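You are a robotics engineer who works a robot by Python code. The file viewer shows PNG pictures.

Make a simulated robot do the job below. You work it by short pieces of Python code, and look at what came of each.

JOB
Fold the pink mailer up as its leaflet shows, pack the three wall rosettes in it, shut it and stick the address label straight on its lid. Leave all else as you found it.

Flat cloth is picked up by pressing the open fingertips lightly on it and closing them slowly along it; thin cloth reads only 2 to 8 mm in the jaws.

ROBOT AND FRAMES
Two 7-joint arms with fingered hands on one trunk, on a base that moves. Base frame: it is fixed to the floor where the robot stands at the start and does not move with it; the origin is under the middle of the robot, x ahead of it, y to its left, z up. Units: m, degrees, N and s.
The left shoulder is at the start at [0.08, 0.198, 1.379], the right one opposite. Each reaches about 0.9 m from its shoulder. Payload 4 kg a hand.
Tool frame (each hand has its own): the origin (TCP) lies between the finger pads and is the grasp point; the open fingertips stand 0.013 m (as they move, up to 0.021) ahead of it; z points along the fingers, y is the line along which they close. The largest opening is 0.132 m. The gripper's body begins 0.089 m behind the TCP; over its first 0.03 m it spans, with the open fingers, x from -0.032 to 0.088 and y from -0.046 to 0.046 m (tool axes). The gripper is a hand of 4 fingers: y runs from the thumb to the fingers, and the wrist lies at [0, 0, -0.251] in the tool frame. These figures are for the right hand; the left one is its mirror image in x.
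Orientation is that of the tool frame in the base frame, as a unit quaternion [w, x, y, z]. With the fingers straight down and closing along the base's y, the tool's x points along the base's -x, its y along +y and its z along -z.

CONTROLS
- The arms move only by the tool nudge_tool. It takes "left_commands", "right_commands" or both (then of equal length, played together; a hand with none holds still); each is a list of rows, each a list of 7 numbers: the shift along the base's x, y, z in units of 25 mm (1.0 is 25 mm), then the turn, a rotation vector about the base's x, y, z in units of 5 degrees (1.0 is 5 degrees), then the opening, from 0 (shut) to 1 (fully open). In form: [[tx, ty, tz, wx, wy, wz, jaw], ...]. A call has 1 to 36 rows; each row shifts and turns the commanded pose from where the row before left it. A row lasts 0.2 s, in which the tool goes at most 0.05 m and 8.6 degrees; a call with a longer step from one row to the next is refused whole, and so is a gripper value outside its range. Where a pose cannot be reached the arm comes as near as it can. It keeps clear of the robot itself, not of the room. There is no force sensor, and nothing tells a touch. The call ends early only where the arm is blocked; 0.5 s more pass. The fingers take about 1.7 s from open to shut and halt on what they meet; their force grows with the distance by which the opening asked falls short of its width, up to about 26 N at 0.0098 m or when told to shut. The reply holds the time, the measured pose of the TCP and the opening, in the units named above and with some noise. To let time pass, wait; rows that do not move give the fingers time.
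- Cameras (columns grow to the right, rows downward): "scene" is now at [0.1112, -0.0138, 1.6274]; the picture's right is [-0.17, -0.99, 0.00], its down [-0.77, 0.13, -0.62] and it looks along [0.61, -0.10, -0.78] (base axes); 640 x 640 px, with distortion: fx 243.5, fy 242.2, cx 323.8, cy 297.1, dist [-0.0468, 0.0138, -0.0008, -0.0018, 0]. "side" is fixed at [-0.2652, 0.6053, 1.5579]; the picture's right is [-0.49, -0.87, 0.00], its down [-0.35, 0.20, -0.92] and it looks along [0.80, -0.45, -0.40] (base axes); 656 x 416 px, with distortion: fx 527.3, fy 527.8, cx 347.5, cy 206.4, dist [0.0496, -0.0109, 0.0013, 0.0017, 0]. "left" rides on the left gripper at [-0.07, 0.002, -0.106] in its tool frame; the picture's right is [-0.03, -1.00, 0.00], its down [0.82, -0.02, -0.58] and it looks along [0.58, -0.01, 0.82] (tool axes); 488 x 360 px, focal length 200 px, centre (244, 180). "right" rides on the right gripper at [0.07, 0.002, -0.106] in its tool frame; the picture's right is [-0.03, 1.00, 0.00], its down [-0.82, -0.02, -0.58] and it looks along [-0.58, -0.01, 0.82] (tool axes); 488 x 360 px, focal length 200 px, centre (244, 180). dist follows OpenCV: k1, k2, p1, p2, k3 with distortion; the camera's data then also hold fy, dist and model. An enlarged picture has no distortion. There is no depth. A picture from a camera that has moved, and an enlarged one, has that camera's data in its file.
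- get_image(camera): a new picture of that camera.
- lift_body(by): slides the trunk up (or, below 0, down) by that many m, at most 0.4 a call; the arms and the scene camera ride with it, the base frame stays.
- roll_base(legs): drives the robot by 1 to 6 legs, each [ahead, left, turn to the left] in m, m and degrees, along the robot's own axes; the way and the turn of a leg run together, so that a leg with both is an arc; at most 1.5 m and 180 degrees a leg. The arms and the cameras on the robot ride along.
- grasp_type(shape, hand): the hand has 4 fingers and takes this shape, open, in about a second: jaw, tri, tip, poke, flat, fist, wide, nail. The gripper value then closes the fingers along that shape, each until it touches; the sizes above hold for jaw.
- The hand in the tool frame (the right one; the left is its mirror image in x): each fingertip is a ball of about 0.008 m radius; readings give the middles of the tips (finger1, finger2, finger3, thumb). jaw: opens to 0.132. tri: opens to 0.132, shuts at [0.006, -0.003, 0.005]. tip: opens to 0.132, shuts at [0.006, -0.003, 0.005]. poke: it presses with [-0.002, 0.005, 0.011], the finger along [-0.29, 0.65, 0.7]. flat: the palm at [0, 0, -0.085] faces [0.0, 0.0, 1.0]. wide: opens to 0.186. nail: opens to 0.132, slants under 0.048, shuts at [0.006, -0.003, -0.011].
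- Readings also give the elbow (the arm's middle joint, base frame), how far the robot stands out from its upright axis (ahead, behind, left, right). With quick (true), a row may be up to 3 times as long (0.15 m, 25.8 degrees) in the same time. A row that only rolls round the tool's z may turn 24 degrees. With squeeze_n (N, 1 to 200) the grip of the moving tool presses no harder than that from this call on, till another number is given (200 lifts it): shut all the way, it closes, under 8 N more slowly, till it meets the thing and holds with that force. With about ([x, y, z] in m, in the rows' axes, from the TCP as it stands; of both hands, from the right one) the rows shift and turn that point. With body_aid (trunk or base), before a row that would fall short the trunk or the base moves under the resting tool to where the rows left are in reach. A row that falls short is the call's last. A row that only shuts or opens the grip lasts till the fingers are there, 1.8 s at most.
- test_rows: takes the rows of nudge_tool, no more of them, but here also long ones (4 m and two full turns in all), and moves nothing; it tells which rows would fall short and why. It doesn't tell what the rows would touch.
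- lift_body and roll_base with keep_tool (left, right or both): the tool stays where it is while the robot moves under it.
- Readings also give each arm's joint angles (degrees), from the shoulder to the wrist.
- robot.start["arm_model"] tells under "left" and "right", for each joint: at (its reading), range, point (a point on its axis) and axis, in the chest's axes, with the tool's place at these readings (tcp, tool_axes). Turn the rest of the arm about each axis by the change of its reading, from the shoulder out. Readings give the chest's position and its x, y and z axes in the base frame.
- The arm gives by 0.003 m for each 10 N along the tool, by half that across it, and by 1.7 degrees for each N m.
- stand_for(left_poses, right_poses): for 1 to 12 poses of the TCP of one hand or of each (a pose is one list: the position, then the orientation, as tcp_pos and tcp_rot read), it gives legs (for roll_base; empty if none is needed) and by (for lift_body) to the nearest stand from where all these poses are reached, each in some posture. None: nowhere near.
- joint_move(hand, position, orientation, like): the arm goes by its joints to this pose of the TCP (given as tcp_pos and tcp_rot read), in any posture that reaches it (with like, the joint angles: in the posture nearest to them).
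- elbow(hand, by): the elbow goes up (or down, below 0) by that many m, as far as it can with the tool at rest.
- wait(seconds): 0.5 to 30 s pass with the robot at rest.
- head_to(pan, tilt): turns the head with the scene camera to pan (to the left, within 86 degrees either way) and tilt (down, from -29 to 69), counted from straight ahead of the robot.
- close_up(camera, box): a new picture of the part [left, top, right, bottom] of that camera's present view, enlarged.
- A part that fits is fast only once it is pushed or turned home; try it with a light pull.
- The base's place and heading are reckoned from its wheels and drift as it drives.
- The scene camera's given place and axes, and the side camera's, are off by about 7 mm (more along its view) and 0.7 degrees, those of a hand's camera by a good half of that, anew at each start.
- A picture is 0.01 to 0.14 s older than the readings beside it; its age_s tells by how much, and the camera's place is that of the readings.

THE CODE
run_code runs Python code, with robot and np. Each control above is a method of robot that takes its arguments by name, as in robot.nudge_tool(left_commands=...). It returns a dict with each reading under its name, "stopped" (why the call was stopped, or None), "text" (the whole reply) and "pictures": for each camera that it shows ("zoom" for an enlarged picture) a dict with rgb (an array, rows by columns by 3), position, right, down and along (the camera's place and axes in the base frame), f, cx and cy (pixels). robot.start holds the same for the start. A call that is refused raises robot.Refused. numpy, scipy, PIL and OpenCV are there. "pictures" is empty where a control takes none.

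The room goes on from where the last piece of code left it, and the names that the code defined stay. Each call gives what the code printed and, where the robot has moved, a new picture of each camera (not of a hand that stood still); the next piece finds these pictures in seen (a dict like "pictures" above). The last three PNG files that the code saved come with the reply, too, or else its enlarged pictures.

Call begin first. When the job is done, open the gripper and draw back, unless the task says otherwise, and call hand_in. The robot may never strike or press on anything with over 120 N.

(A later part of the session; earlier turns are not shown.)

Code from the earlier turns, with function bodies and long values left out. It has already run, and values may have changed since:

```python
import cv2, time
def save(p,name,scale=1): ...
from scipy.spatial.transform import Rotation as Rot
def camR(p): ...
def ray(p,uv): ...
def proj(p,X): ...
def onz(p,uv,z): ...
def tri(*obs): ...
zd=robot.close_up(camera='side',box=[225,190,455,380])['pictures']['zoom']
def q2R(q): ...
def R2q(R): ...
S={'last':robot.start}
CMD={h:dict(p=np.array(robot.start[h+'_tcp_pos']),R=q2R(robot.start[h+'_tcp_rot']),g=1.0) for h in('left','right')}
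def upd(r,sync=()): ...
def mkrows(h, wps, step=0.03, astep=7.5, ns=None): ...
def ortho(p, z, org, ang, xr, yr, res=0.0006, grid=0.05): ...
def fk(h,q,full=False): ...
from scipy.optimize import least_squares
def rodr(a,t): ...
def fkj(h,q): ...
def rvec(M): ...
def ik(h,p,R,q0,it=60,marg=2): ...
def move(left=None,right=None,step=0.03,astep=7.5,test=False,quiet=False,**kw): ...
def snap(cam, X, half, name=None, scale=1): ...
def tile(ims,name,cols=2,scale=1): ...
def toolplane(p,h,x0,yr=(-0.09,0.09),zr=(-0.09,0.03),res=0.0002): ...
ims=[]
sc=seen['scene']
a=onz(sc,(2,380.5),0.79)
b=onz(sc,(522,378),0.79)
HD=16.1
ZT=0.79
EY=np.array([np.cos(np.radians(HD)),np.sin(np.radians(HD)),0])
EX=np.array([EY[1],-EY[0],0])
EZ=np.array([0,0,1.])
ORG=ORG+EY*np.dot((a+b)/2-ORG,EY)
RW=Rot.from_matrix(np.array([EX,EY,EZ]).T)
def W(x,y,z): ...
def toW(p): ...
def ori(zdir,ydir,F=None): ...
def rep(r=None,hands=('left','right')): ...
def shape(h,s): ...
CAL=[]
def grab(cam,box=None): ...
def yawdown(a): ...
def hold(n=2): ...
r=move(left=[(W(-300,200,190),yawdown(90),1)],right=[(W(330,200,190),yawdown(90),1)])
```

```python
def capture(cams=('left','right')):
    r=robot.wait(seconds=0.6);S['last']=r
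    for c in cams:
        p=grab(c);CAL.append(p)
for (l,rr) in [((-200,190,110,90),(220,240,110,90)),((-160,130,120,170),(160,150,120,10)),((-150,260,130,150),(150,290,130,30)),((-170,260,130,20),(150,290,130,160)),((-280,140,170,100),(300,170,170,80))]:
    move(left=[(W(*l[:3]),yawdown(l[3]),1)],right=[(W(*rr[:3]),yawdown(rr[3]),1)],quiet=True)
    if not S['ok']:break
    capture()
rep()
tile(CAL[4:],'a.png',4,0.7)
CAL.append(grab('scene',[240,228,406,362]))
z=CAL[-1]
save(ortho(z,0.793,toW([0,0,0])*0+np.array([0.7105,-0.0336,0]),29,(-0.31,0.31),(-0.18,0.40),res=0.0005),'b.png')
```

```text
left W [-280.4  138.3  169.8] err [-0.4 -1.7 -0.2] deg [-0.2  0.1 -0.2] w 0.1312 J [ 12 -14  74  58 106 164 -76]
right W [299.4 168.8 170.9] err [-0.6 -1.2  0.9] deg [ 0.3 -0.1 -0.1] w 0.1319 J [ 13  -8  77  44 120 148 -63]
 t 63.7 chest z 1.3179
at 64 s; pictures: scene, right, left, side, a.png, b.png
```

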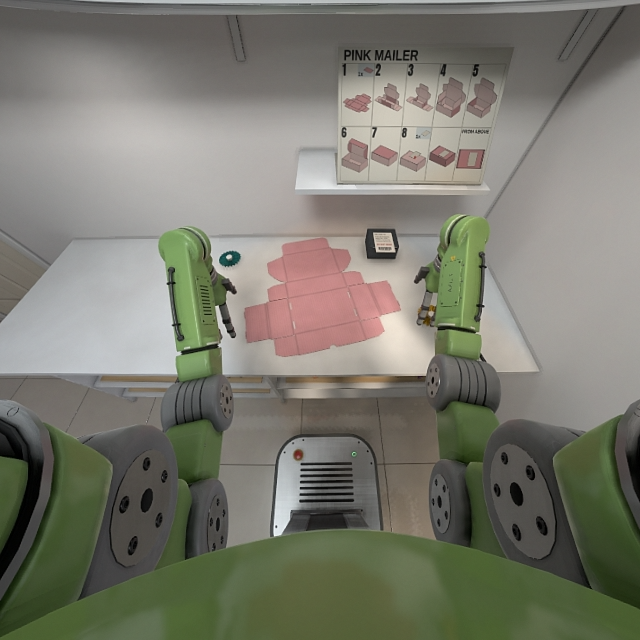

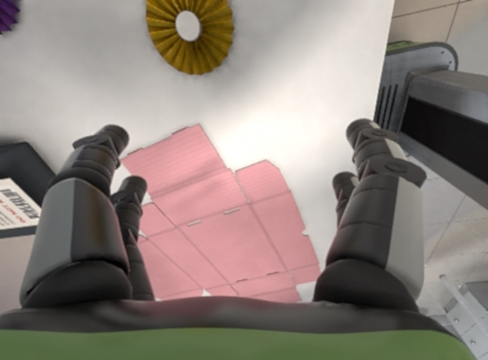

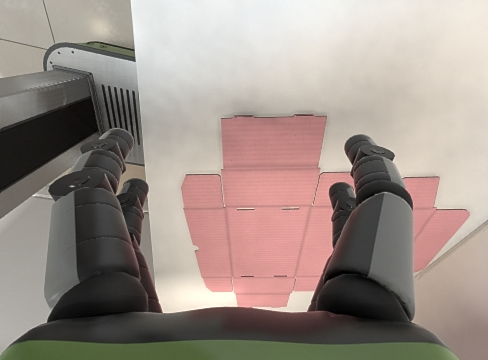

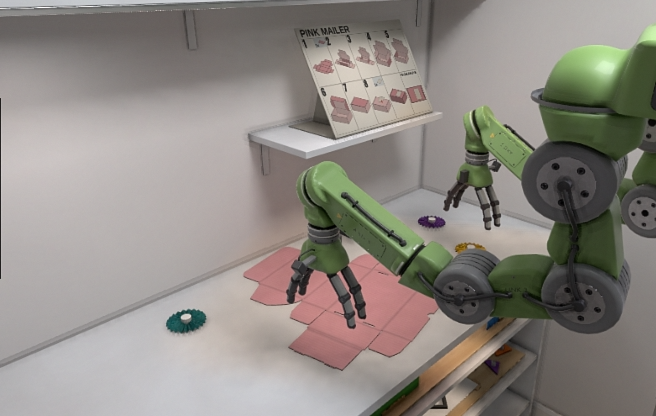

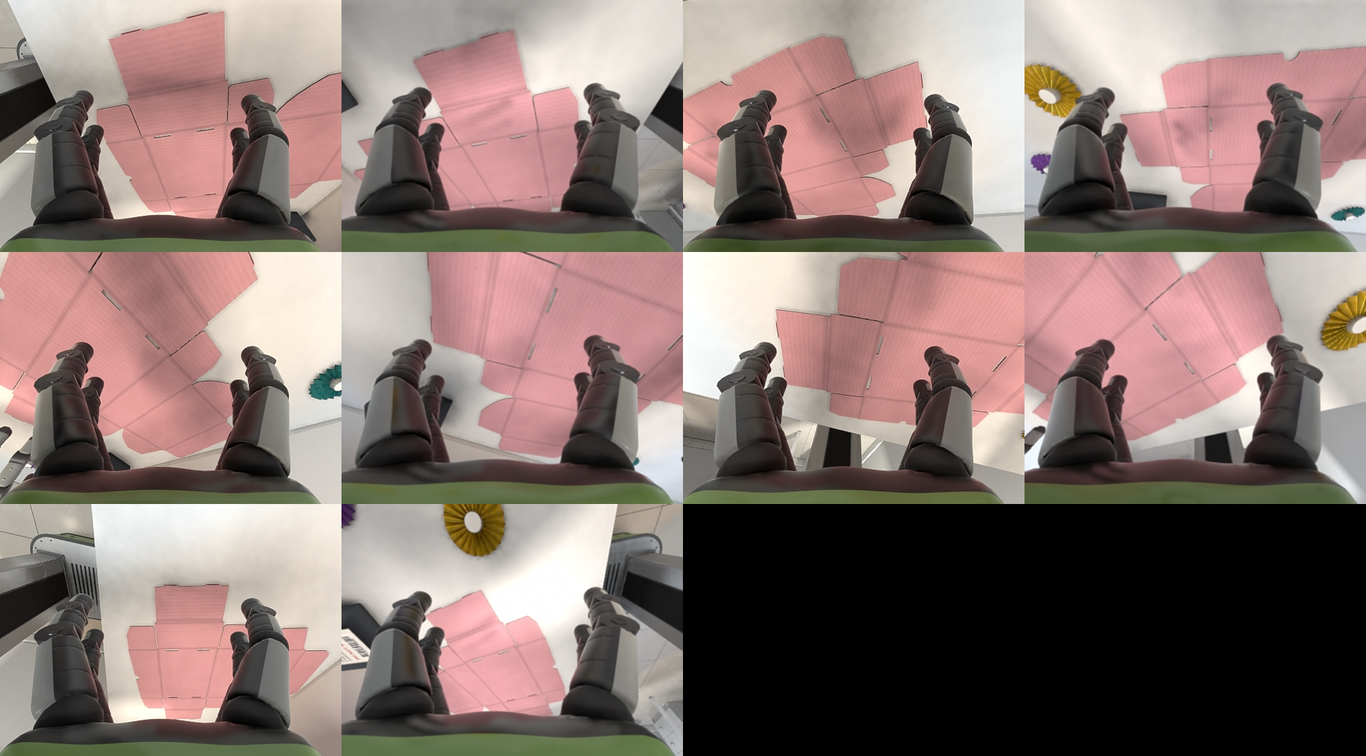

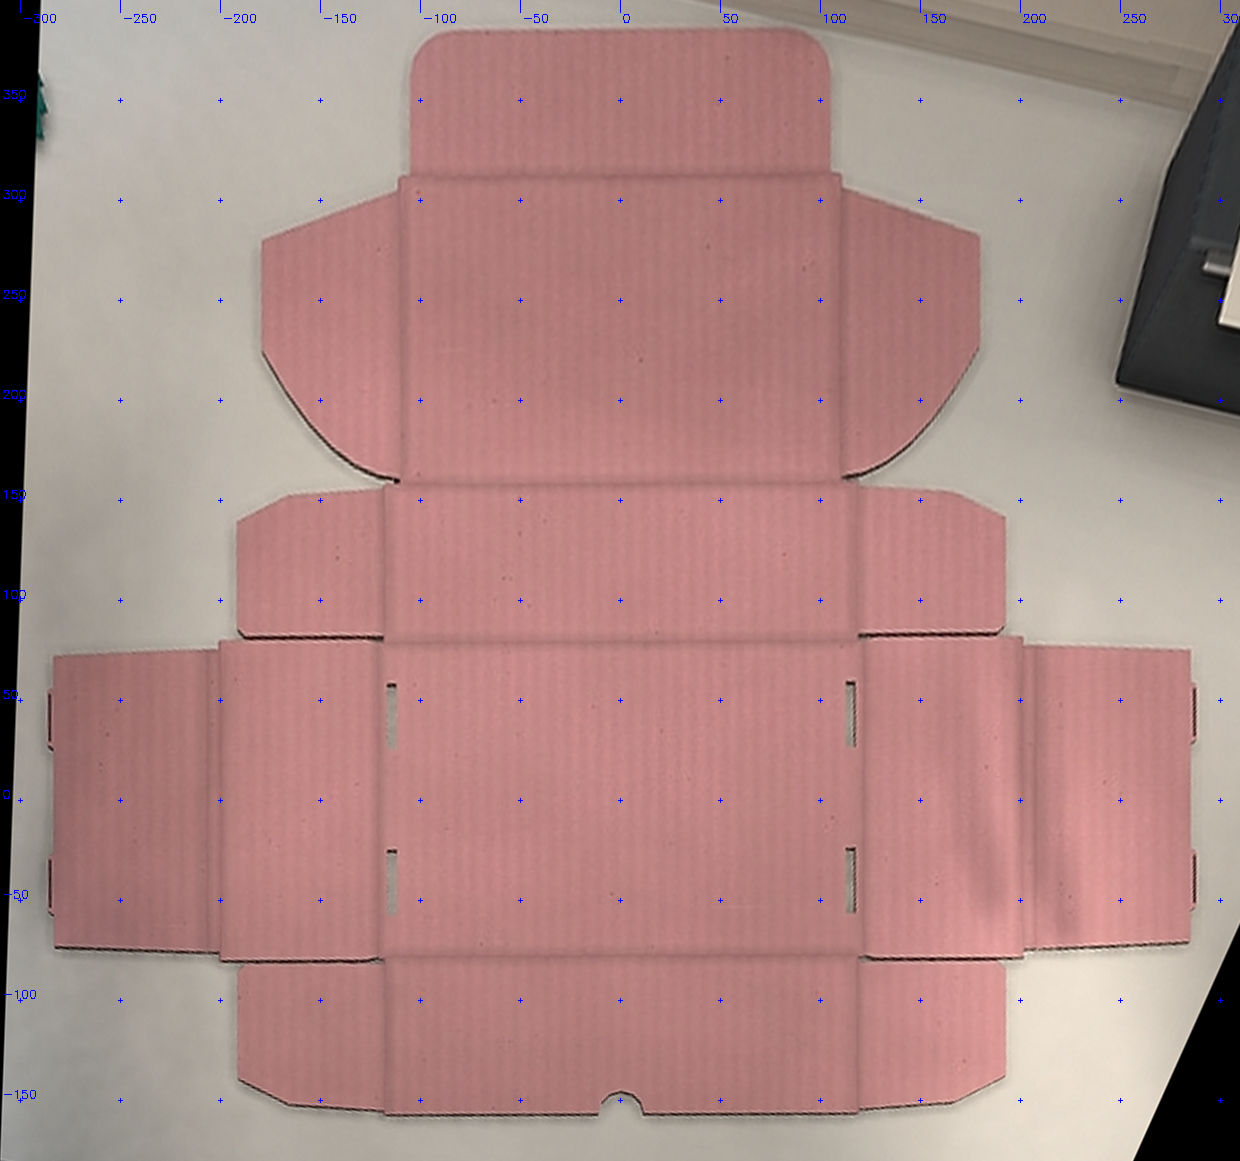

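```python
from scipy.ndimage import map_coordinates, gaussian_filter
def mir(P): return [(-x,y) for x,y in P]
earF=[(118.3,-81),(189,-81),(192,-84),(192,-138.5),(166,-151),(118.3,-154.3)]
earB=[(118.3,82.5),(189,82.5),(192,85.5),(192,140),(167,153),(118.3,156)]
side=[(121,-79.7),(201,-79.7),(201,79.7),(121,79.7)]
strip=[(201,-76.5),(207,-76.5),(207,76.5),(201,76.5)]
inner=[(207,-76.2),(284.3,-72.7),(284.3,-57),(287,-55),(287,-29),(284.3,-27),(284.3,27),(287,29),(287,55),(284.3,57),(284.3,72.7),(207,76.2)]
wing=[(110.5,160.5),(118,162),(130,167.5),(145,179.5),(160,197),(179.4,226),(179.4,281),(110.5,305.5)]
tk=[(105,312.5),(105,365.3),(103.5,373),(99,379.5),(92.6,383.8),(85,385.3)]
# name: (parent, polygon, hinge point, hinge axis so that + lifts it)
PAN={'base':(None,[(-121,-78.3),(121,-78.3),(121,78.3),(-121,78.3)],None,None),
'front':('base',[(-118.3,-78.3),(-118.3,-156.5),(-11,-156.5),(-8,-148.7),(0,-145.5),(8,-148.7),(11,-156.5),(118.3,-156.5),(118.3,-78.3)],(0,-78.3),(-1,0)),
'back':('base',[(-118.3,78.3),(118.3,78.3),(118.3,157.8),(-118.3,157.8)],(0,78.3),(1,0)),
'lid':('back',[(-110.5,157.8),(110.5,157.8),(110.5,312.5),(-110.5,312.5)],(0,157.8),(1,0)),
'tuck':('lid',tk+mir(tk)[::-1],(0,312.5),(1,0))}
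for sn,sg in(('R',1),('L',-1)):
    m=(lambda P:P) if sg>0 else mir
    PAN['eF'+sn]=('front',m(earF),(sg*118.3,0),(0,-sg));PAN['eB'+sn]=('back',m(earB),(sg*118.3,0),(0,-sg))
    PAN['side'+sn]=('base',m(side),(sg*121,0),(0,-sg));PAN['strip'+sn]=('side'+sn,m(strip),(sg*201,0),(0,-sg))
    PAN['in'+sn]=('strip'+sn,m(inner),(sg*207,0),(0,-sg));PAN['wing'+sn]=('lid',m(wing),(sg*110.5,0),(0,-sg))
# free outline (right half) for calibration
half=[[(11,-156.5),(118,-156.5)],[(119,-154.3),(166,-151),(192,-138.5),(192,-84)],[(207,-76.2),(284.3,-72.7),(284.3,-59)],[(284.3,-25),(284.3,25)],[(284.3,59),(284.3,72.7),(207,76.2)],[(192,86),(192,140),(167,153),(135,155)],wing[2:],tk+[(0,385.3)]]
OP=[];ON=[]
for L in half:
    for a,b in zip(L[:-1],L[1:]):
        a=np.array(a,float);b=np.array(b,float);l=np.linalg.norm(b-a)
        if l<10:continue
        d=(b-a)/l
        for s in np.arange(4,l-3,6):
            OP.append(a+d*s);ON.append([d[1],-d[0]])
OP=np.array(OP);ON=np.array(ON);OP=np.vstack([OP,OP*[-1,1]]);ON=np.vstack([ON,ON*[-1,1]])
def corr(p,c):
    Rm=camR(p);q=dict(p);q['position']=np.array(p['position'])+Rm.T@(c[:3]/1000)
    R2=Rot.from_rotvec(np.radians(c[3:6])).as_matrix()@Rm
    q['right'],q['down'],q['along']=R2;return q
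def flatpts(P,x):
    a=np.radians(x[2]);Rz=np.array([[np.cos(a),-np.sin(a)],[np.sin(a),np.cos(a)]])
    Q=(P*x[4])@Rz.T+x[:2]
    return ORG+RW.apply(np.c_[Q,np.full(len(Q),x[3])]/1000)
CAMS=['left','right','scene','side']
def pinkness(p):
    f=p['rgb'].astype(float);return f[...,0]-f[...,1],f.sum(2)/3
def findedges(p,q,x,rng):
    pk,br=pinkness(p);A=proj(q,flatpts(OP,x));B=proj(q,flatpts(OP+ON,x));T=proj(q,flatpts(OP+ON[:,::-1]*[1,-1],x))-A
    dep=(flatpts(OP,x)-q['position'])@q['along']
    n=np.c_[T[:,1],-T[:,0]];n/=np.linalg.norm(n,axis=1)[:,None];sc=((B-A)*n).sum(1);n*=np.sign(sc)[:,None];sc=np.abs(sc)
    out=[];H,Wd=pk.shape
    for i in range(len(OP)):
        if dep[i]<0.05 or sc[i]<0.3:continue
        R_=max(4,rng*sc[i]);s=np.arange(-R_,R_+0.01,0.25);uv=A[i]+s[:,None]*n[i]
        if uv.min()<1 or uv[:,0].max()>Wd-2 or uv[:,1].max()>H-2:continue
        v=map_coordinates(pk,uv[:,::-1].T,order=1);b=map_coordinates(br,uv[:,::-1].T,order=1)
        vi=v[:4].mean();vo=v[-4:].mean()
        if vi<45 or vo>25 or b[-4:].mean()<130:continue
        k=np.argmax(v<(vi+vo)/2);f=(v[k-1]-(vi+vo)/2)/(v[k-1]-v[k])
        out.append((i,A[i]+(s[k-1]+0.25*f)*n[i],n[i],sc[i]))
    return out
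c0=toW([0.7105,-0.0336,0.793]);x=np.r_[c0[:2],12.9,3,1.0,np.zeros(24)]
VIEWS=CAL+[dict(zd,cam='side')]
for rng in(9,7,5,4):
    obs=[findedges(p,corr(p,x[5+6*CAMS.index(p['cam']):][:6]),x,rng) for p in VIEWS]
    obs=[(p,np.array([o[0] for o in ob]),np.array([o[1] for o in ob]),np.array([o[2] for o in ob]),np.array([o[3] for o in ob])) for p,ob in zip(VIEWS,obs) if len(ob)>5]
    def res(x,per=False):
        o=[]
        for p,idx,uv,n,sc in obs:
            q=corr(p,x[5+6*CAMS.index(p['cam']):][:6]);o.append(((proj(q,flatpts(OP[idx],x))-uv)*n).sum(1)/np.maximum(sc,0.7))
        if per:return o
        return np.concatenate(o+[x[5:]/np.array(([3]*3+[.4]*3)*2+([6]*3+[.7]*3)+([15]*3+[1]*3))*3])
    x=least_squares(res,x,loss='soft_l1',x_scale='jac').x
print(x[:5]);print(x[5:].reshape(4,6))
print([(o[0]['cam'],len(r),round(float(np.sqrt((r**2).mean())),2)) for o,r in zip(obs,res(x,True))])
XC=x.copy()
```

```text
[ -3.2567 241.8722  12.6381  12.1835   0.9692]
[[ 2.7083  0.036  -1.136  -0.1359 -0.1519  0.1175]
 [ 5.7168  4.0616  2.7458  0.037   0.2241  0.3041]
 [-2.9186 -1.4293 18.2576  0.0892  0.0835 -0.4557]
 [ 6.7531  1.1153 14.1288 -0.1237  0.1862 -0.1493]]
[('left', 185, 0.61), ('right', 117, 0.53), ('scene', 271, 0.45), ('side', 179, 0.32), ('left', 140, 0.55), ('right', 64, 0.45), ('left', 125, 0.5), ('right', 132, 0.37), ('left', 91, 0.85), ('right', 93, 0.98), ('left', 108, 0.48), ('right', 103, 0.64), ('left', 181, 0.5), ('right', 106, 0.56), ('scene', 257, 0.46), ('side', 208, 0.31)]
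at 64 s; pictures: none, as the robot has not moved
```

```python
move(left=[(W(-360,150,60),yawdown(90),0.3)],right=[(W(200,60,60),yawdown(0),0.3)])
log=[]
for z in [40,34,31,28,26,24,22,20,18,16,14,12]:
    r=move(left=[(W(-360,150,z),None,None)],right=[(W(200,60,z),None,None)],quiet=True)
    o=[z]
    for h in('left','right'):
        o+= [toW(r[h+'_tcp_pos'])[2],round(np.mean(r[h+'_fingertips'],0)[2]*1000,1),r[h+'_grip_width']]
    print(o);log.append(o)
    if o[1]-z>3.5 or o[4]-z>3.5 or o[2]<2 or o[5]<2:break
ims=[snap('side',CMD['left']['p'],0.07),snap('scene',CMD['right']['p'],0.07)]
tile(ims,'a.png')
move(left=[(W(-360,150,60),None,None)],right=[(W(200,60,60),None,None)])
```

```text
left W [-361.9  151.4   59.9] err [-1.9  1.4 -0.1] deg [-0.3  0.2 -0. ] w 0.0387 J [ 22  -1  45  61 130 134 -71]
right W [198.7  60.   61.5] err [-1.3 -0.   1.5] deg [ 0.1 -0.4 -0.1] w 0.0395 J [ -1 -23  45  91 120 148  30]
 t 66.5 chest z 1.3173
[40, np.float64(39.8), np.float64(5.1), 0.0385, np.float64(40.7), np.float64(5.0), 0.0393]
[34, np.float64(33.8), np.float64(5.1), 0.0385, np.float64(34.2), np.float64(5.0), 0.0393]
[31, np.float64(31.2), np.float64(5.1), 0.0385, np.float64(32.9), np.float64(5.0), 0.0393]
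[28, np.float64(27.9), np.float64(5.1), 0.0385, np.float64(30.6), np.float64(5.0), 0.0393]
[26, np.float64(26.9), np.float64(5.1), 0.0385, np.float64(27.9), np.float64(5.0), 0.0393]
[24, np.float64(24.5), np.float64(4.9), 0.0385, np.float64(25.2), np.float64(5.0), 0.0393]
[22, np.float64(24.0), np.float64(4.9), 0.0391, np.float64(24.5), np.float64(4.6), 0.0393]
[20, np.float64(23.8), np.float64(4.9), 0.0396, np.float64(24.2), np.float64(4.6), 0.0402]
left W [-359.1  149.9   58.3] err [ 0.9 -0.1 -1.7] deg [-0.2  0.3 -0. ] w 0.0396 J [ 22  -1  46  63 128 138 -74]
right W [198.2  59.6  62.1] err [-1.8 -0.4  2.1] deg [-0.1 -0.2 -0. ] w 0.0405 J [ -1 -24  46  92 116 152  27]
 t 72.6 chest z 1.305
at 73 s; pictures: scene, right, left, side, a.png
```

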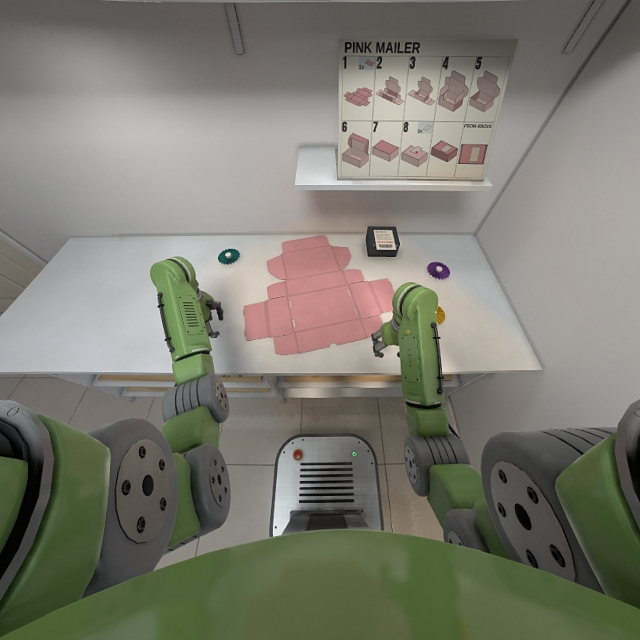

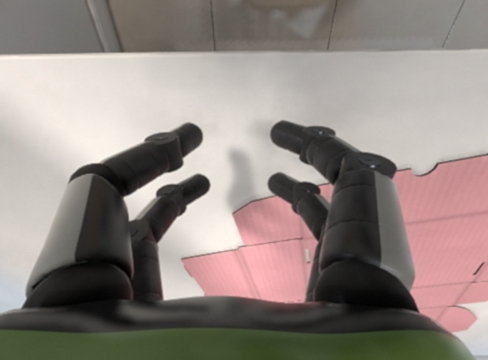

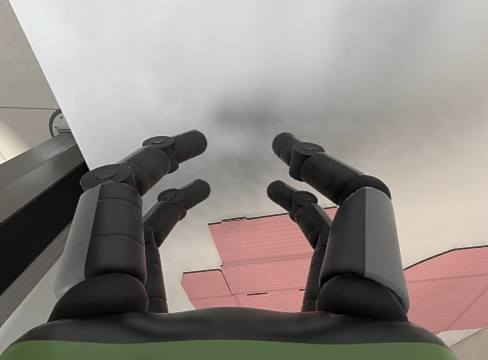

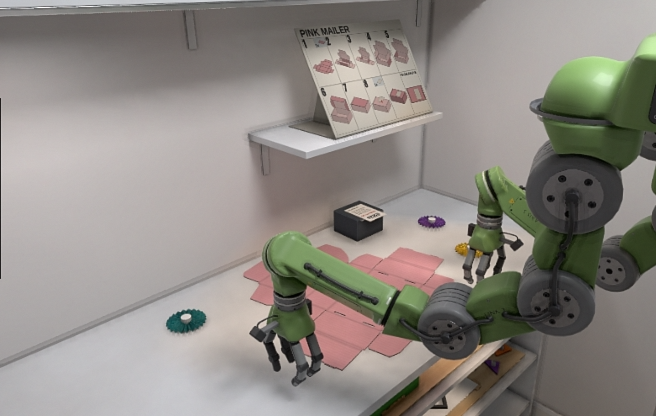

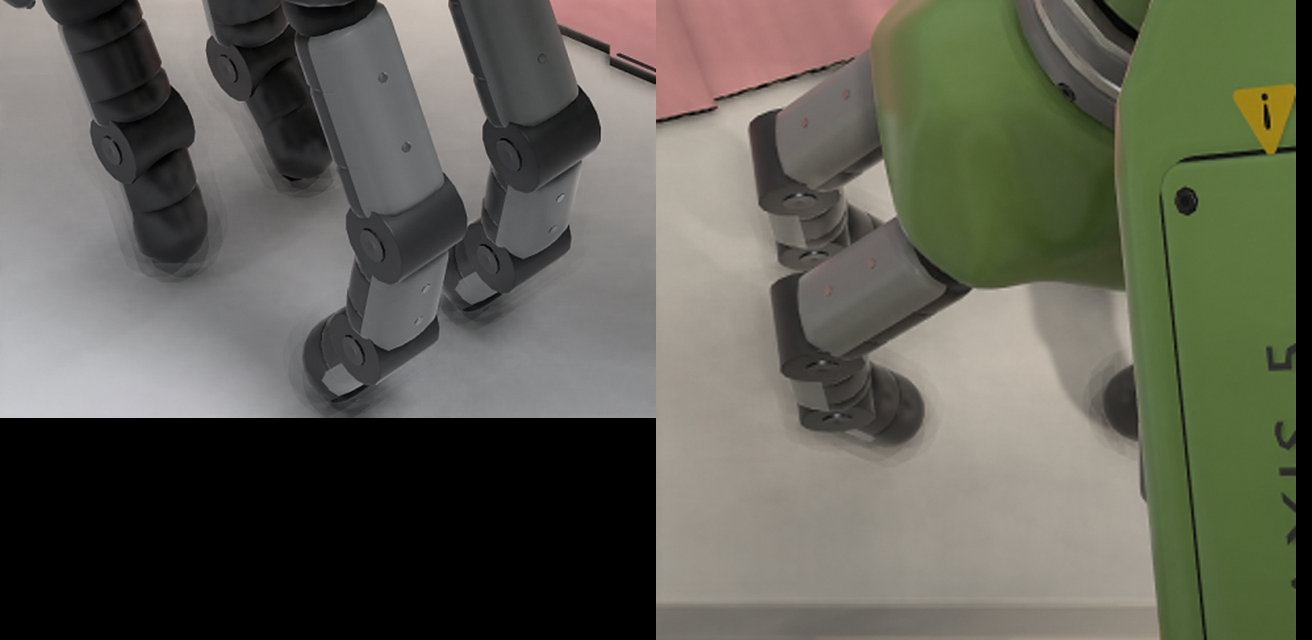

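```python
ZT=0.8002;ORG[2]=ZT
CC={c:XC[5+6*i:11+6*i] for i,c in enumerate(CAMS)};SC=XC[4]
BX=dict(x=XC[0],y=XC[1],th=XC[2],z=0.,rx=0.,ry=0.)
ANG={k:0. for k in PAN if k!='base'}
def grab(cam,box=None):
    if box is None: p=robot.get_image(camera=cam)['pictures'][cam]
    else: p=robot.close_up(camera=cam,box=box)['pictures']['zoom']
    p=corr(dict(p),CC[cam]);p['cam']=cam;return p
def snap(cam,X,half):
    p=grab(cam)
    uv=proj(p,X)[0];d=np.dot(np.array(X)-p['position'],p['along']);hw=half*p['f']/d
    H,Wd=p['rgb'].shape[:2];hw=min(hw,Wd/2);hh=hw*H/Wd
    l=min(max(0,uv[0]-hw),Wd-2*hw);t=min(max(0,uv[1]-hh),H-2*hh)
    return grab(cam,[int(round(b)) for b in [max(0,l),max(0,t),min(Wd,l+2*hw),min(H,t+2*hh)]])
def RB(b=None):
    b=b or BX; return RW*Rot.from_euler('ZYX',[b['th'],b['ry'],b['rx']],degrees=True)
def B(x,y,z,b=None):
    b=b or BX; return W(b['x'],b['y'],b['z'])+RB(b).apply([x/1000,y/1000,z/1000])
def toB(p): return np.round(RB().inv().apply(np.array(p)-B(0,0,0))*1000,1)
def oB(z,y): return ori(z,y,RB())
def panT(name,ang):
    par,poly,hp,ax=PAN[name]
    if par is None: return np.eye(3),np.array([0,0,1.])
    R0,t0=panT(par,ang);Rm=rodr(np.array([ax[0],ax[1],0.]),np.radians(ang[name]));h=np.array([hp[0]*SC,hp[1]*SC,0])
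    return R0@Rm,R0@(h-Rm@h)+t0
def panpts(name,ang=None,pts=None):
    R,t=panT(name,ang or ANG);P=np.array(PAN[name][1] if pts is None else pts,float)*SC
    return np.c_[P,np.zeros(len(P))]@R.T+t
def Bv(P,b=None):
    b=b or BX; return W(b['x'],b['y'],b['z'])+RB(b).apply(np.array(P)/1000)
def overlay(p,ang=None,b=None,scale=1.5,names=None,col=(0,255,255)):
    im=cv2.resize(p['rgb'],None,fx=scale,fy=scale,interpolation=cv2.INTER_CUBIC)
    for n in (PAN if names is None else names):
        X=Bv(panpts(n,ang),b)
        if ((X-p['position'])@p['along']).min()<0.02: continue
        uv=(proj(p,X)+0.5)*scale-0.5
        cv2.polylines(im,[np.round(uv*16).astype(np.int32)],True,col,1,cv2.LINE_AA,4)
    return im
sc=grab('scene')
print('edge',toW(onz(sc,(2,373),ZT)),toW(onz(sc,(541,369),ZT)),'back',toW(onz(sc,(68,237),ZT)),toW(onz(sc,(475,234),ZT)))
ROS0={n:toW(onz(sc,uv,ZT+0.01)) for n,uv in dict(teal=(229,257),purple=(438,270),yellow=(433,316)).items()};print(ROS0)
move(left=[(W(-360,150,150),None,None)],right=[(W(200,60,90),None,0.7),(B(0,0,40),oB([0,0,-1],[-1,0,0]),0.7),(B(0,0,20),None,None)])
move(right=[(B(0,0,12),None,None)],step=0.003)
tgt=dict(BX,x=-20,y=150,th=0)
move(right=[(B(0,0,12,tgt),ori([0,0,-1],[-1,0,0]),None)],step=0.006,astep=1)
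BX.update(tgt)
move(right=[(B(0,0,40),None,None),(W(250,120,150),None,None)])
z=snap('scene',B(0,90,0),0.33);save(overlay(z),'a.png')
```

```text
edge [-1004.4     9.7     0. ] [677.4   1.2   0. ] back [-1181.9   644.2     0. ] [697.4 628.7   0. ]
{'teal': array([-388. ,  487.7,   10. ]), 'purple': array([455.5, 404. ,  10. ]), 'yellow': array([378.6, 193.7,  10. ])}
left W [-359.2  150.7  149.1] err [ 0.8  0.7 -0.9] deg [-0.2  0.3 -0. ] w 0.0396 J [ 22  -6  72  49 116 152 -85]
right W [ -5.  241.6  21.6] err [-1.8 -0.3  1.6] deg [-0.4 -0.2 -0.6] w 0.088 J [-22  36   7  54 140 119  60]
 t 76.6 chest z 1.3124
right W [ -4.4 241.4  17.5] err [-1.2 -0.5  5.5] deg [ 0.1 -0.  -0.4] w 0.0875 J [-22  36   6  53 141 117  60]
 t 77.6 chest z 1.3122
right W [-20.  153.1  17. ] err [-0.   3.1  5. ] deg [ 0.1  0.1 -0.2] w 0.0931 J [-28  16  15  73 132 132  70]
 t 81.1 chest z 1.3121
right W [250.1 119.  149.9] err [ 0.1 -1.  -0.1] deg [-0.2 -0.3 -0.1] w 0.0916 J [  7 -19  72  66 104 165   8]
 t 84.2 chest z 1.3211
at 84 s; pictures: scene, right, left, side, a.png
```

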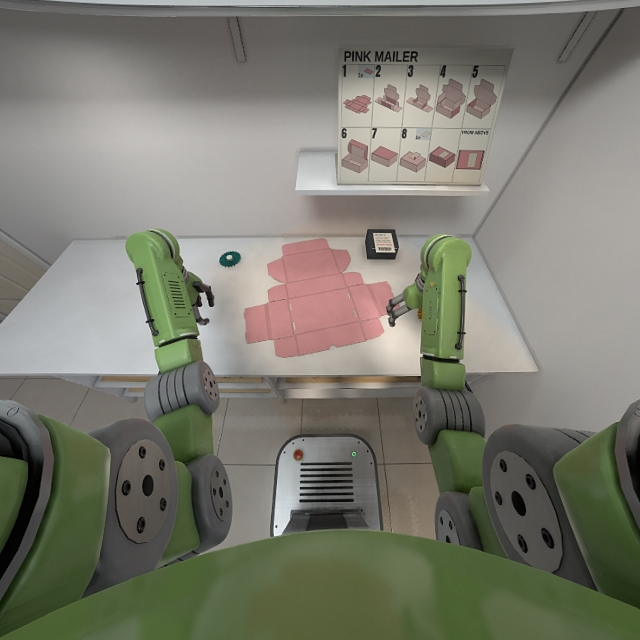

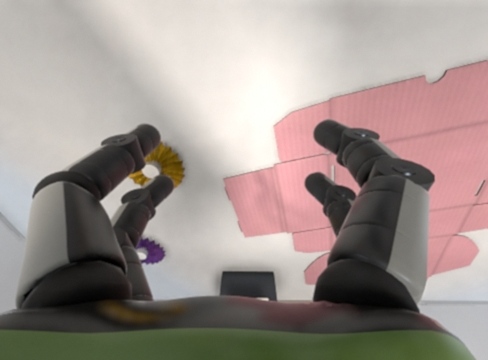

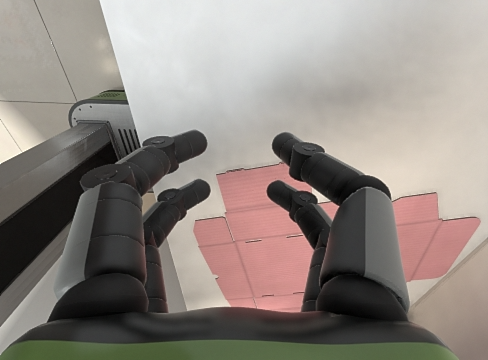

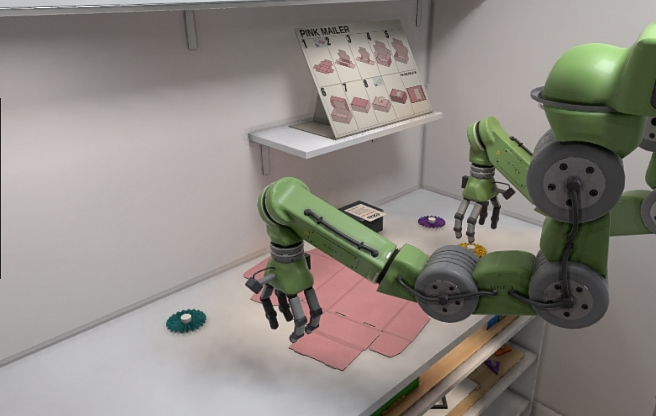

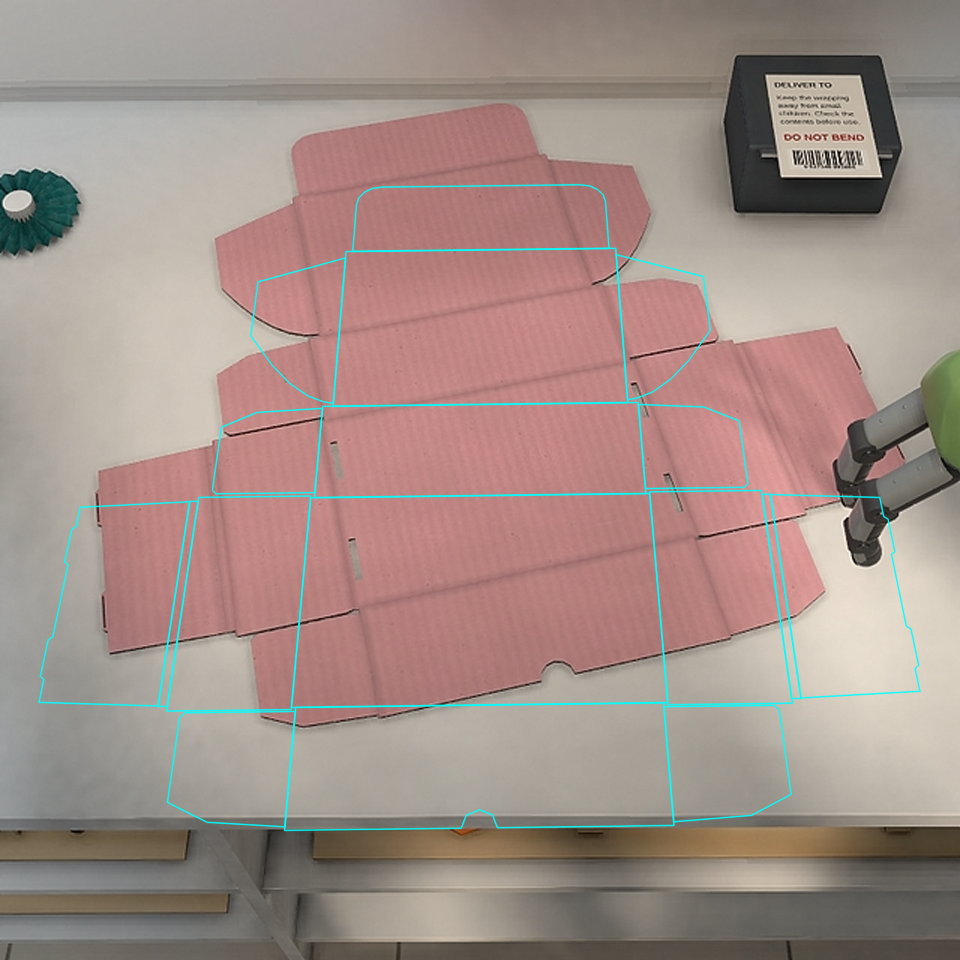

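```python
def fitflat(views,rngs=(12,7,4)):
    x=np.array([BX['x'],BX['y'],BX['th']])
    f=lambda x:np.r_[x,2.0,SC]
    for rng in rngs:
        obs=[(p,findedges(p,p,f(x),rng)) for p in views]
        obs=[(p,np.array([o[0] for o in ob]),np.array([o[1] for o in ob]),np.array([o[2] for o in ob]),np.array([o[3] for o in ob])) for p,ob in obs if len(ob)>5]
        res=lambda x:np.concatenate([((proj(p,flatpts(OP[i],f(x)))-uv)*n).sum(1)/sc for p,i,uv,n,sc in obs])
        x=least_squares(res,x,loss='soft_l1').x
    BX.update(x=x[0],y=x[1],th=x[2]);print('blank',x,len(res(x)),np.abs(res(x)).mean())
BX.update(x=XC[0],y=XC[1],th=XC[2]);fitflat([z])
move(right=[(B(0,0,40),oB([0,0,-1],[-1,0,0]),1),(B(0,0,20),None,None)])
move(right=[(B(0,0,12),None,None)],step=0.003)
print(S['last']['right_fingertips'])
a=snap('scene',B(0,0,0),0.13)
tgt=dict(BX,x=-10,y=200,th=6)
move(right=[(B(0,0,12,tgt),ori([0,0,-1],[-1,0,0],RB(tgt)),None)],step=0.006,astep=1)
print(S['last']['right_fingertips'])
z=snap('scene',B(0,90,0),0.33);save(overlay(z),'a.png');save(a,'b.png')
```

```text
blank [ -3.6495 239.9592  12.6271] 266 0.30493958885031797
right W [ -3.7 241.5  18.8] err [-0.   1.6 -1.2] deg [-0.  -0.3 -0.3] w 0.1314 J [-22  33  12  49 142 115  62]
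 t 87.6 chest z 1.3211
right W [ -4.8 242.3  14. ] err [-1.2  2.3  2. ] deg [ 0.1 -0.2 -0.2] w 0.1315 J [-22  34  11  48 142 113  62]
 t 88.6 chest z 1.3214
[[0.0182, 0.074, 0.0052], [-0.0181, 0.074, 0.0055], [-0.0183, -0.0737, 0.0047], [0.018, -0.0737, 0.0049]]
right W [-11.1 203.7  14.8] err [-1.1  3.7  2.8] deg [ 0.1 -0.2 -0.3] w 0.1318 J [-25  24  16  58 138 121  67]
 t 90.5 chest z 1.3214
[[0.0182, 0.074, 0.0052], [-0.0178, 0.0741, 0.0053], [-0.0183, -0.0737, 0.0047], [0.0196, -0.0751, 0.0066]]
at 90 s; pictures: scene, right, side, a.png, b.png
```

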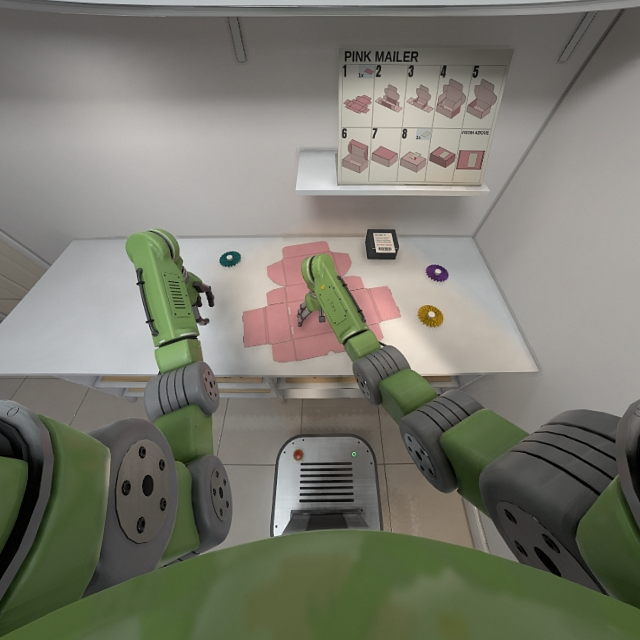

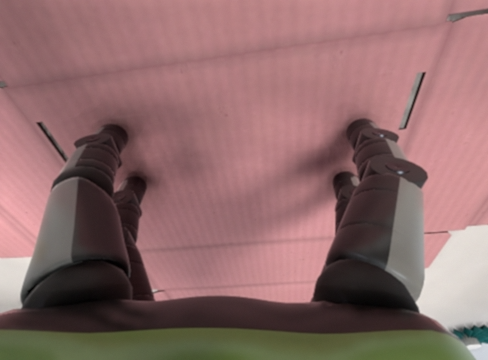

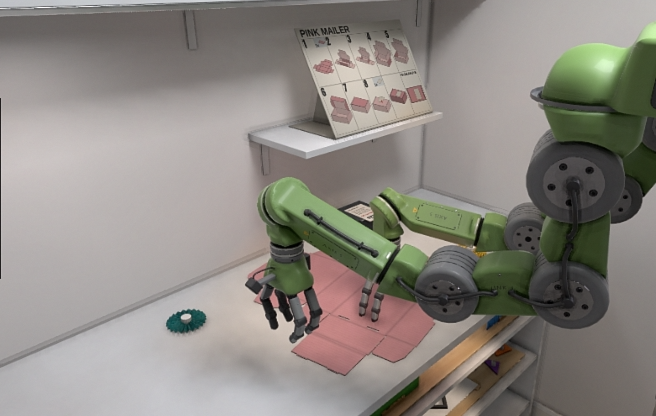

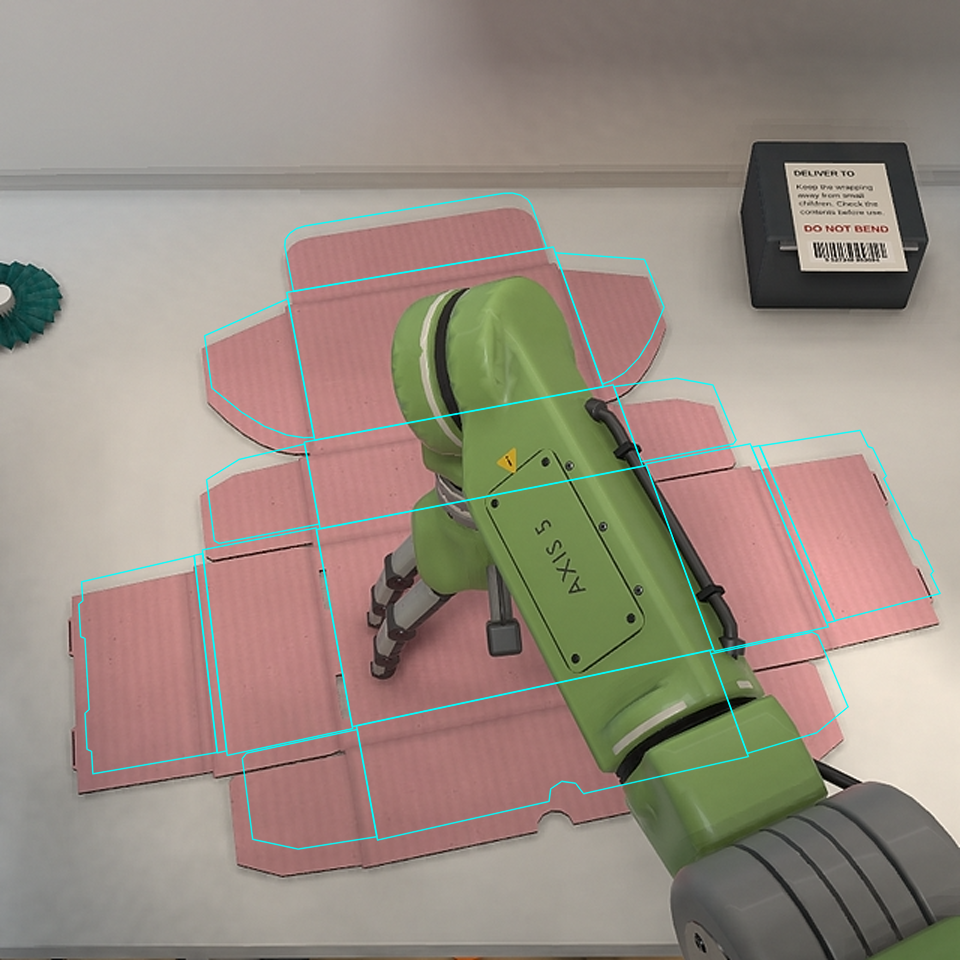

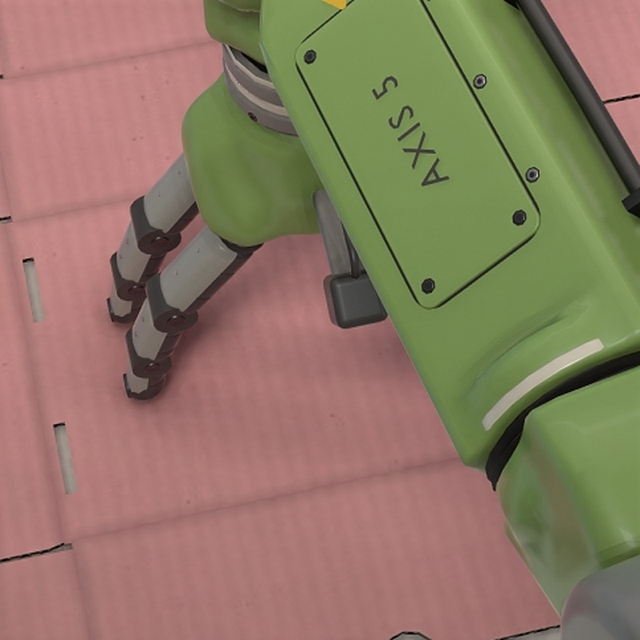

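```python
BX.update(x=-7,y=222,th=11);fitflat([z])
move(right=[(B(0,0,40),oB([0,0,-1],[-1,0,0]),1)],quiet=True)
r=shape('right','wide');print(r['right_fingertips'])
for zz in(10,2,-2,-4,-6,-8):
    r=move(right=[(B(0,0,zz),None,None)],step=0.01,quiet=True);e=toB(r['right_tcp_pos'])[2]-zz
    print(zz,e,r['right_fingertips'])
    if e>2.5:break
tgt=dict(BX,x=-15,y=180,th=5)
move(right=[(B(0,0,zz,tgt),ori([0,0,-1],[-1,0,0],RB(tgt)),None)],step=0.006,astep=1)
print(S['last']['right_fingertips'])
z=snap('scene',B(0,90,0),0.33);save(overlay(z,b=tgt),'a.png')
```

```text
blank [ -7.9423 221.7307  11.5781] 255 0.3204837268427428
[[0.0181, 0.1017, -0.0126], [-0.0182, 0.1022, -0.0121], [-0.0185, -0.102, -0.0116], [0.0187, -0.1003, -0.0139]]
10 -1.0999999999999996 [[0.0179, 0.1013, -0.0114], [-0.0178, 0.0992, -0.0108], [-0.0185, -0.1012, -0.0115], [0.0187, -0.1003, -0.0139]]
2 0.8999999999999999 [[0.0179, 0.1013, -0.0114], [-0.0178, 0.0992, -0.0108], [-0.0185, -0.1012, -0.0115], [0.0187, -0.1003, -0.0139]]
-2 1.5 [[0.0179, 0.1013, -0.0114], [-0.0178, 0.0992, -0.0108], [-0.0185, -0.1012, -0.0115], [0.0187, -0.1003, -0.0139]]
-4 2.3 [[0.0176, 0.1028, -0.0133], [-0.0179, 0.1006, -0.0123], [-0.0185, -0.1012, -0.0115], [0.0187, -0.1003, -0.0139]]
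-6 2.3 [[0.0176, 0.1028, -0.0133], [-0.0183, 0.104, -0.0141], [-0.0173, -0.1031, -0.0143], [0.0188, -0.1011, -0.0144]]
-8 3.4000000000000004 [[0.0187, 0.102, -0.0129], [-0.0184, 0.1011, -0.0122], [-0.0179, -0.1018, -0.0116], [0.0188, -0.1011, -0.0144]]
right W [-17.9 181.9  -4.8] err [-2.9  1.9  3.2] deg [ 0.3  0.2 -0.1] w 0.1846 J [-26  21  15  63 138 122  69]
 t 98.8 chest z 1.308
[[0.018, 0.101, -0.0112], [-0.0174, 0.1013, -0.0123], [-0.0178, -0.1018, -0.0141], [0.0188, -0.1011, -0.0144]]
at 99 s; pictures: scene, right, side, a.png
```

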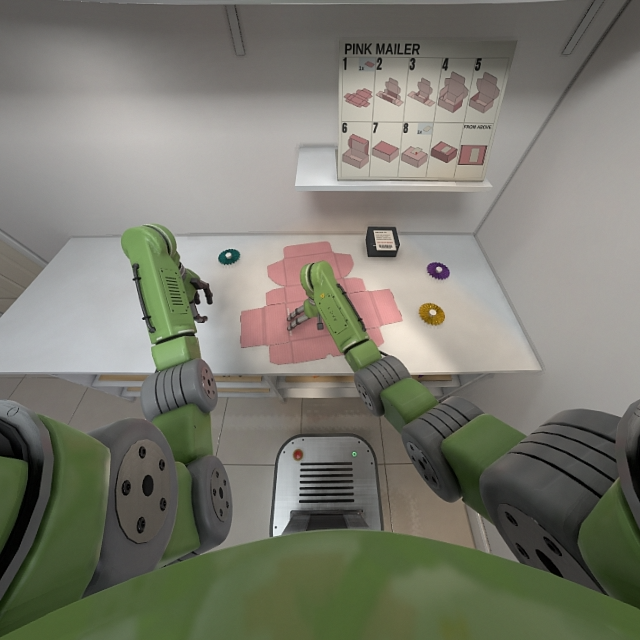

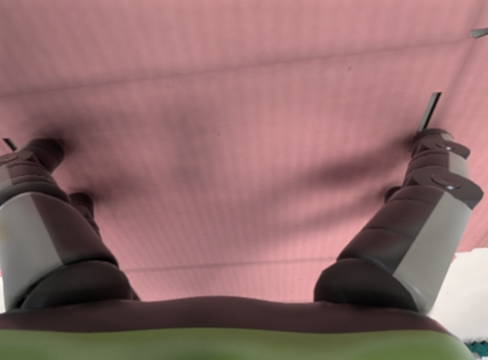

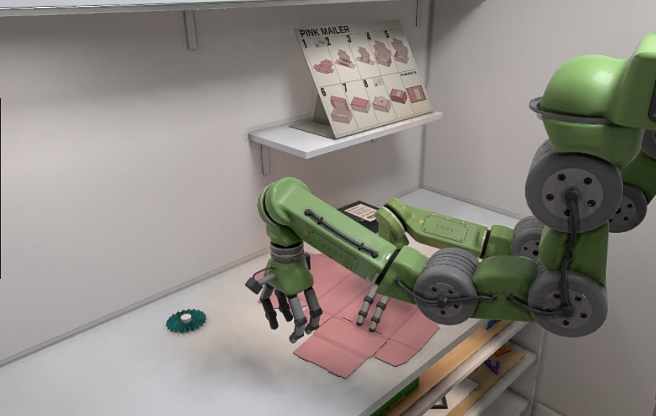

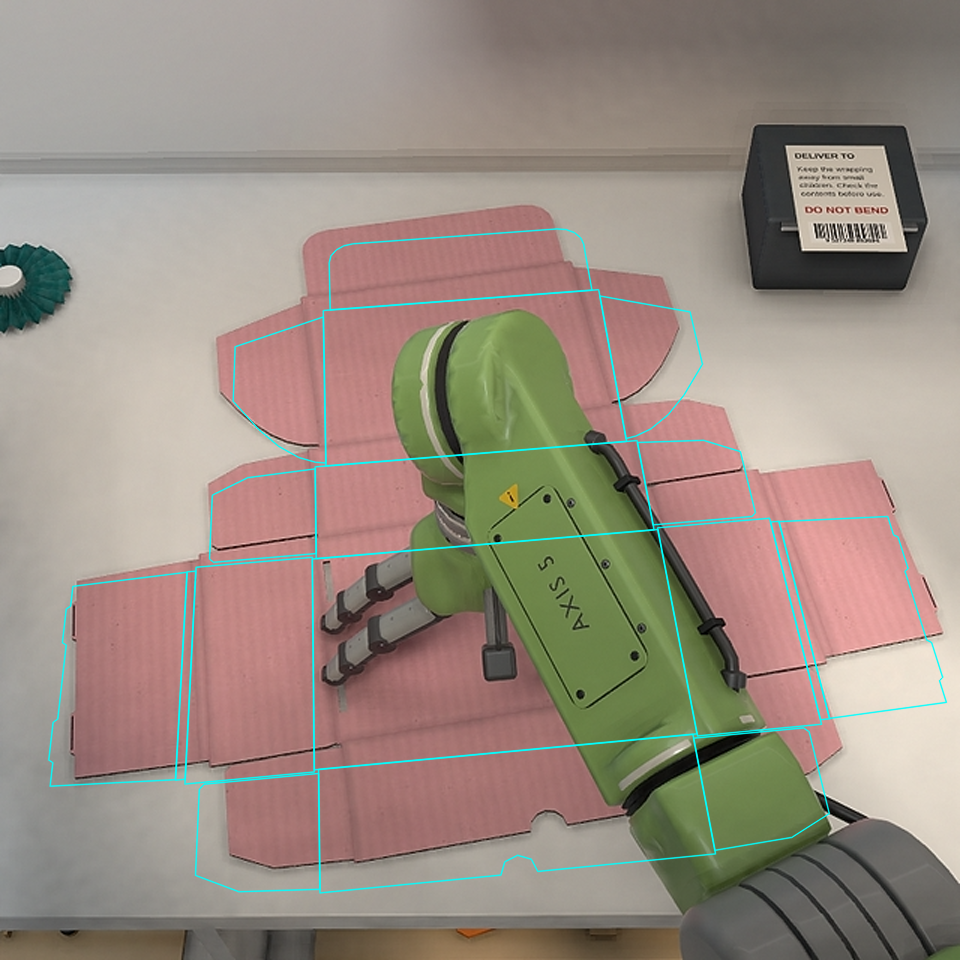

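```python
BX.update(x=-11,y=205,th=9.5);fitflat([z])
print(toB(CMD['right']['p']))
shape('left','nail')
def tiltB(yaw_y,zdir): return oB(zdir,yaw_y)
def sd(a):return np.sin(np.radians(a))
def cd(a):return np.cos(np.radians(a))
def at(h,R,tip,X): # TCP so that tool point tip (mm) is at X
    return np.array(X)-R.apply(np.array(tip)/1000)
Rl=oB([0,sd(10),-cd(10)],[0,-1,0])
NT=(0,30,-11)
move(left=[(W(-300,80,120),None,0.35),(at('left',Rl,NT,B(-70,-170,40)),Rl,0.35)])
for zz in (20,14,12,10,9,8,7):
    r=move(left=[(at('left',Rl,NT,B(-70,-170,zz)),None,None)],quiet=True,step=0.01)
    print(zz,np.round(RW.inv().apply(np.array(r['left_tcp_pos'])-CMD['left']['p'])*1000,1),r['left_fingertips'][:2])
def hz(h,box=(124,70,364,250)): return grab(h,list(box))
a=grab('left',[84,60,404,296]);b=snap('side',B(-70,-150,10),0.08)
tile([a,b],'a.png')
```

```text
blank [ -9.7269 205.4329   9.689 ] 253 0.32108313763782437
[ -9.5 -24.2  -8. ]
left W [-55.6  53.8  34.8] err [-0.1 -3.2  0.4] deg [-0.4  0.3 -0.2] w 0.0441 J [-28 -28  48  89 128 128 -10]
 t 103.5 chest z 1.3083
20 [-0.6 -1.6 -0.5] [[-0.0179, 0.0312, -0.0109], [0.0181, 0.0318, -0.0104]]
14 [ 0.5  0.  -0.3] [[-0.0179, 0.0312, -0.0109], [0.0181, 0.0318, -0.0104]]
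12 [ 0.2 -0.9 -1. ] [[-0.0179, 0.0312, -0.0109], [0.0181, 0.0318, -0.0104]]
10 [-0.4 -1.5  0.3] [[-0.0179, 0.0312, -0.0109], [0.0181, 0.0318, -0.0104]]
9 [ 0.2 -0.   1.4] [[-0.0179, 0.0312, -0.0109], [0.0181, 0.0318, -0.0104]]
8 [ 0.2 -0.4  0.3] [[-0.0179, 0.0312, -0.0109], [0.0181, 0.0318, -0.0104]]
7 [ 0.1 -0.8  0.8] [[-0.0177, 0.03, -0.011], [0.0184, 0.0295, -0.011]]
at 108 s; pictures: scene, left, side, a.png
```

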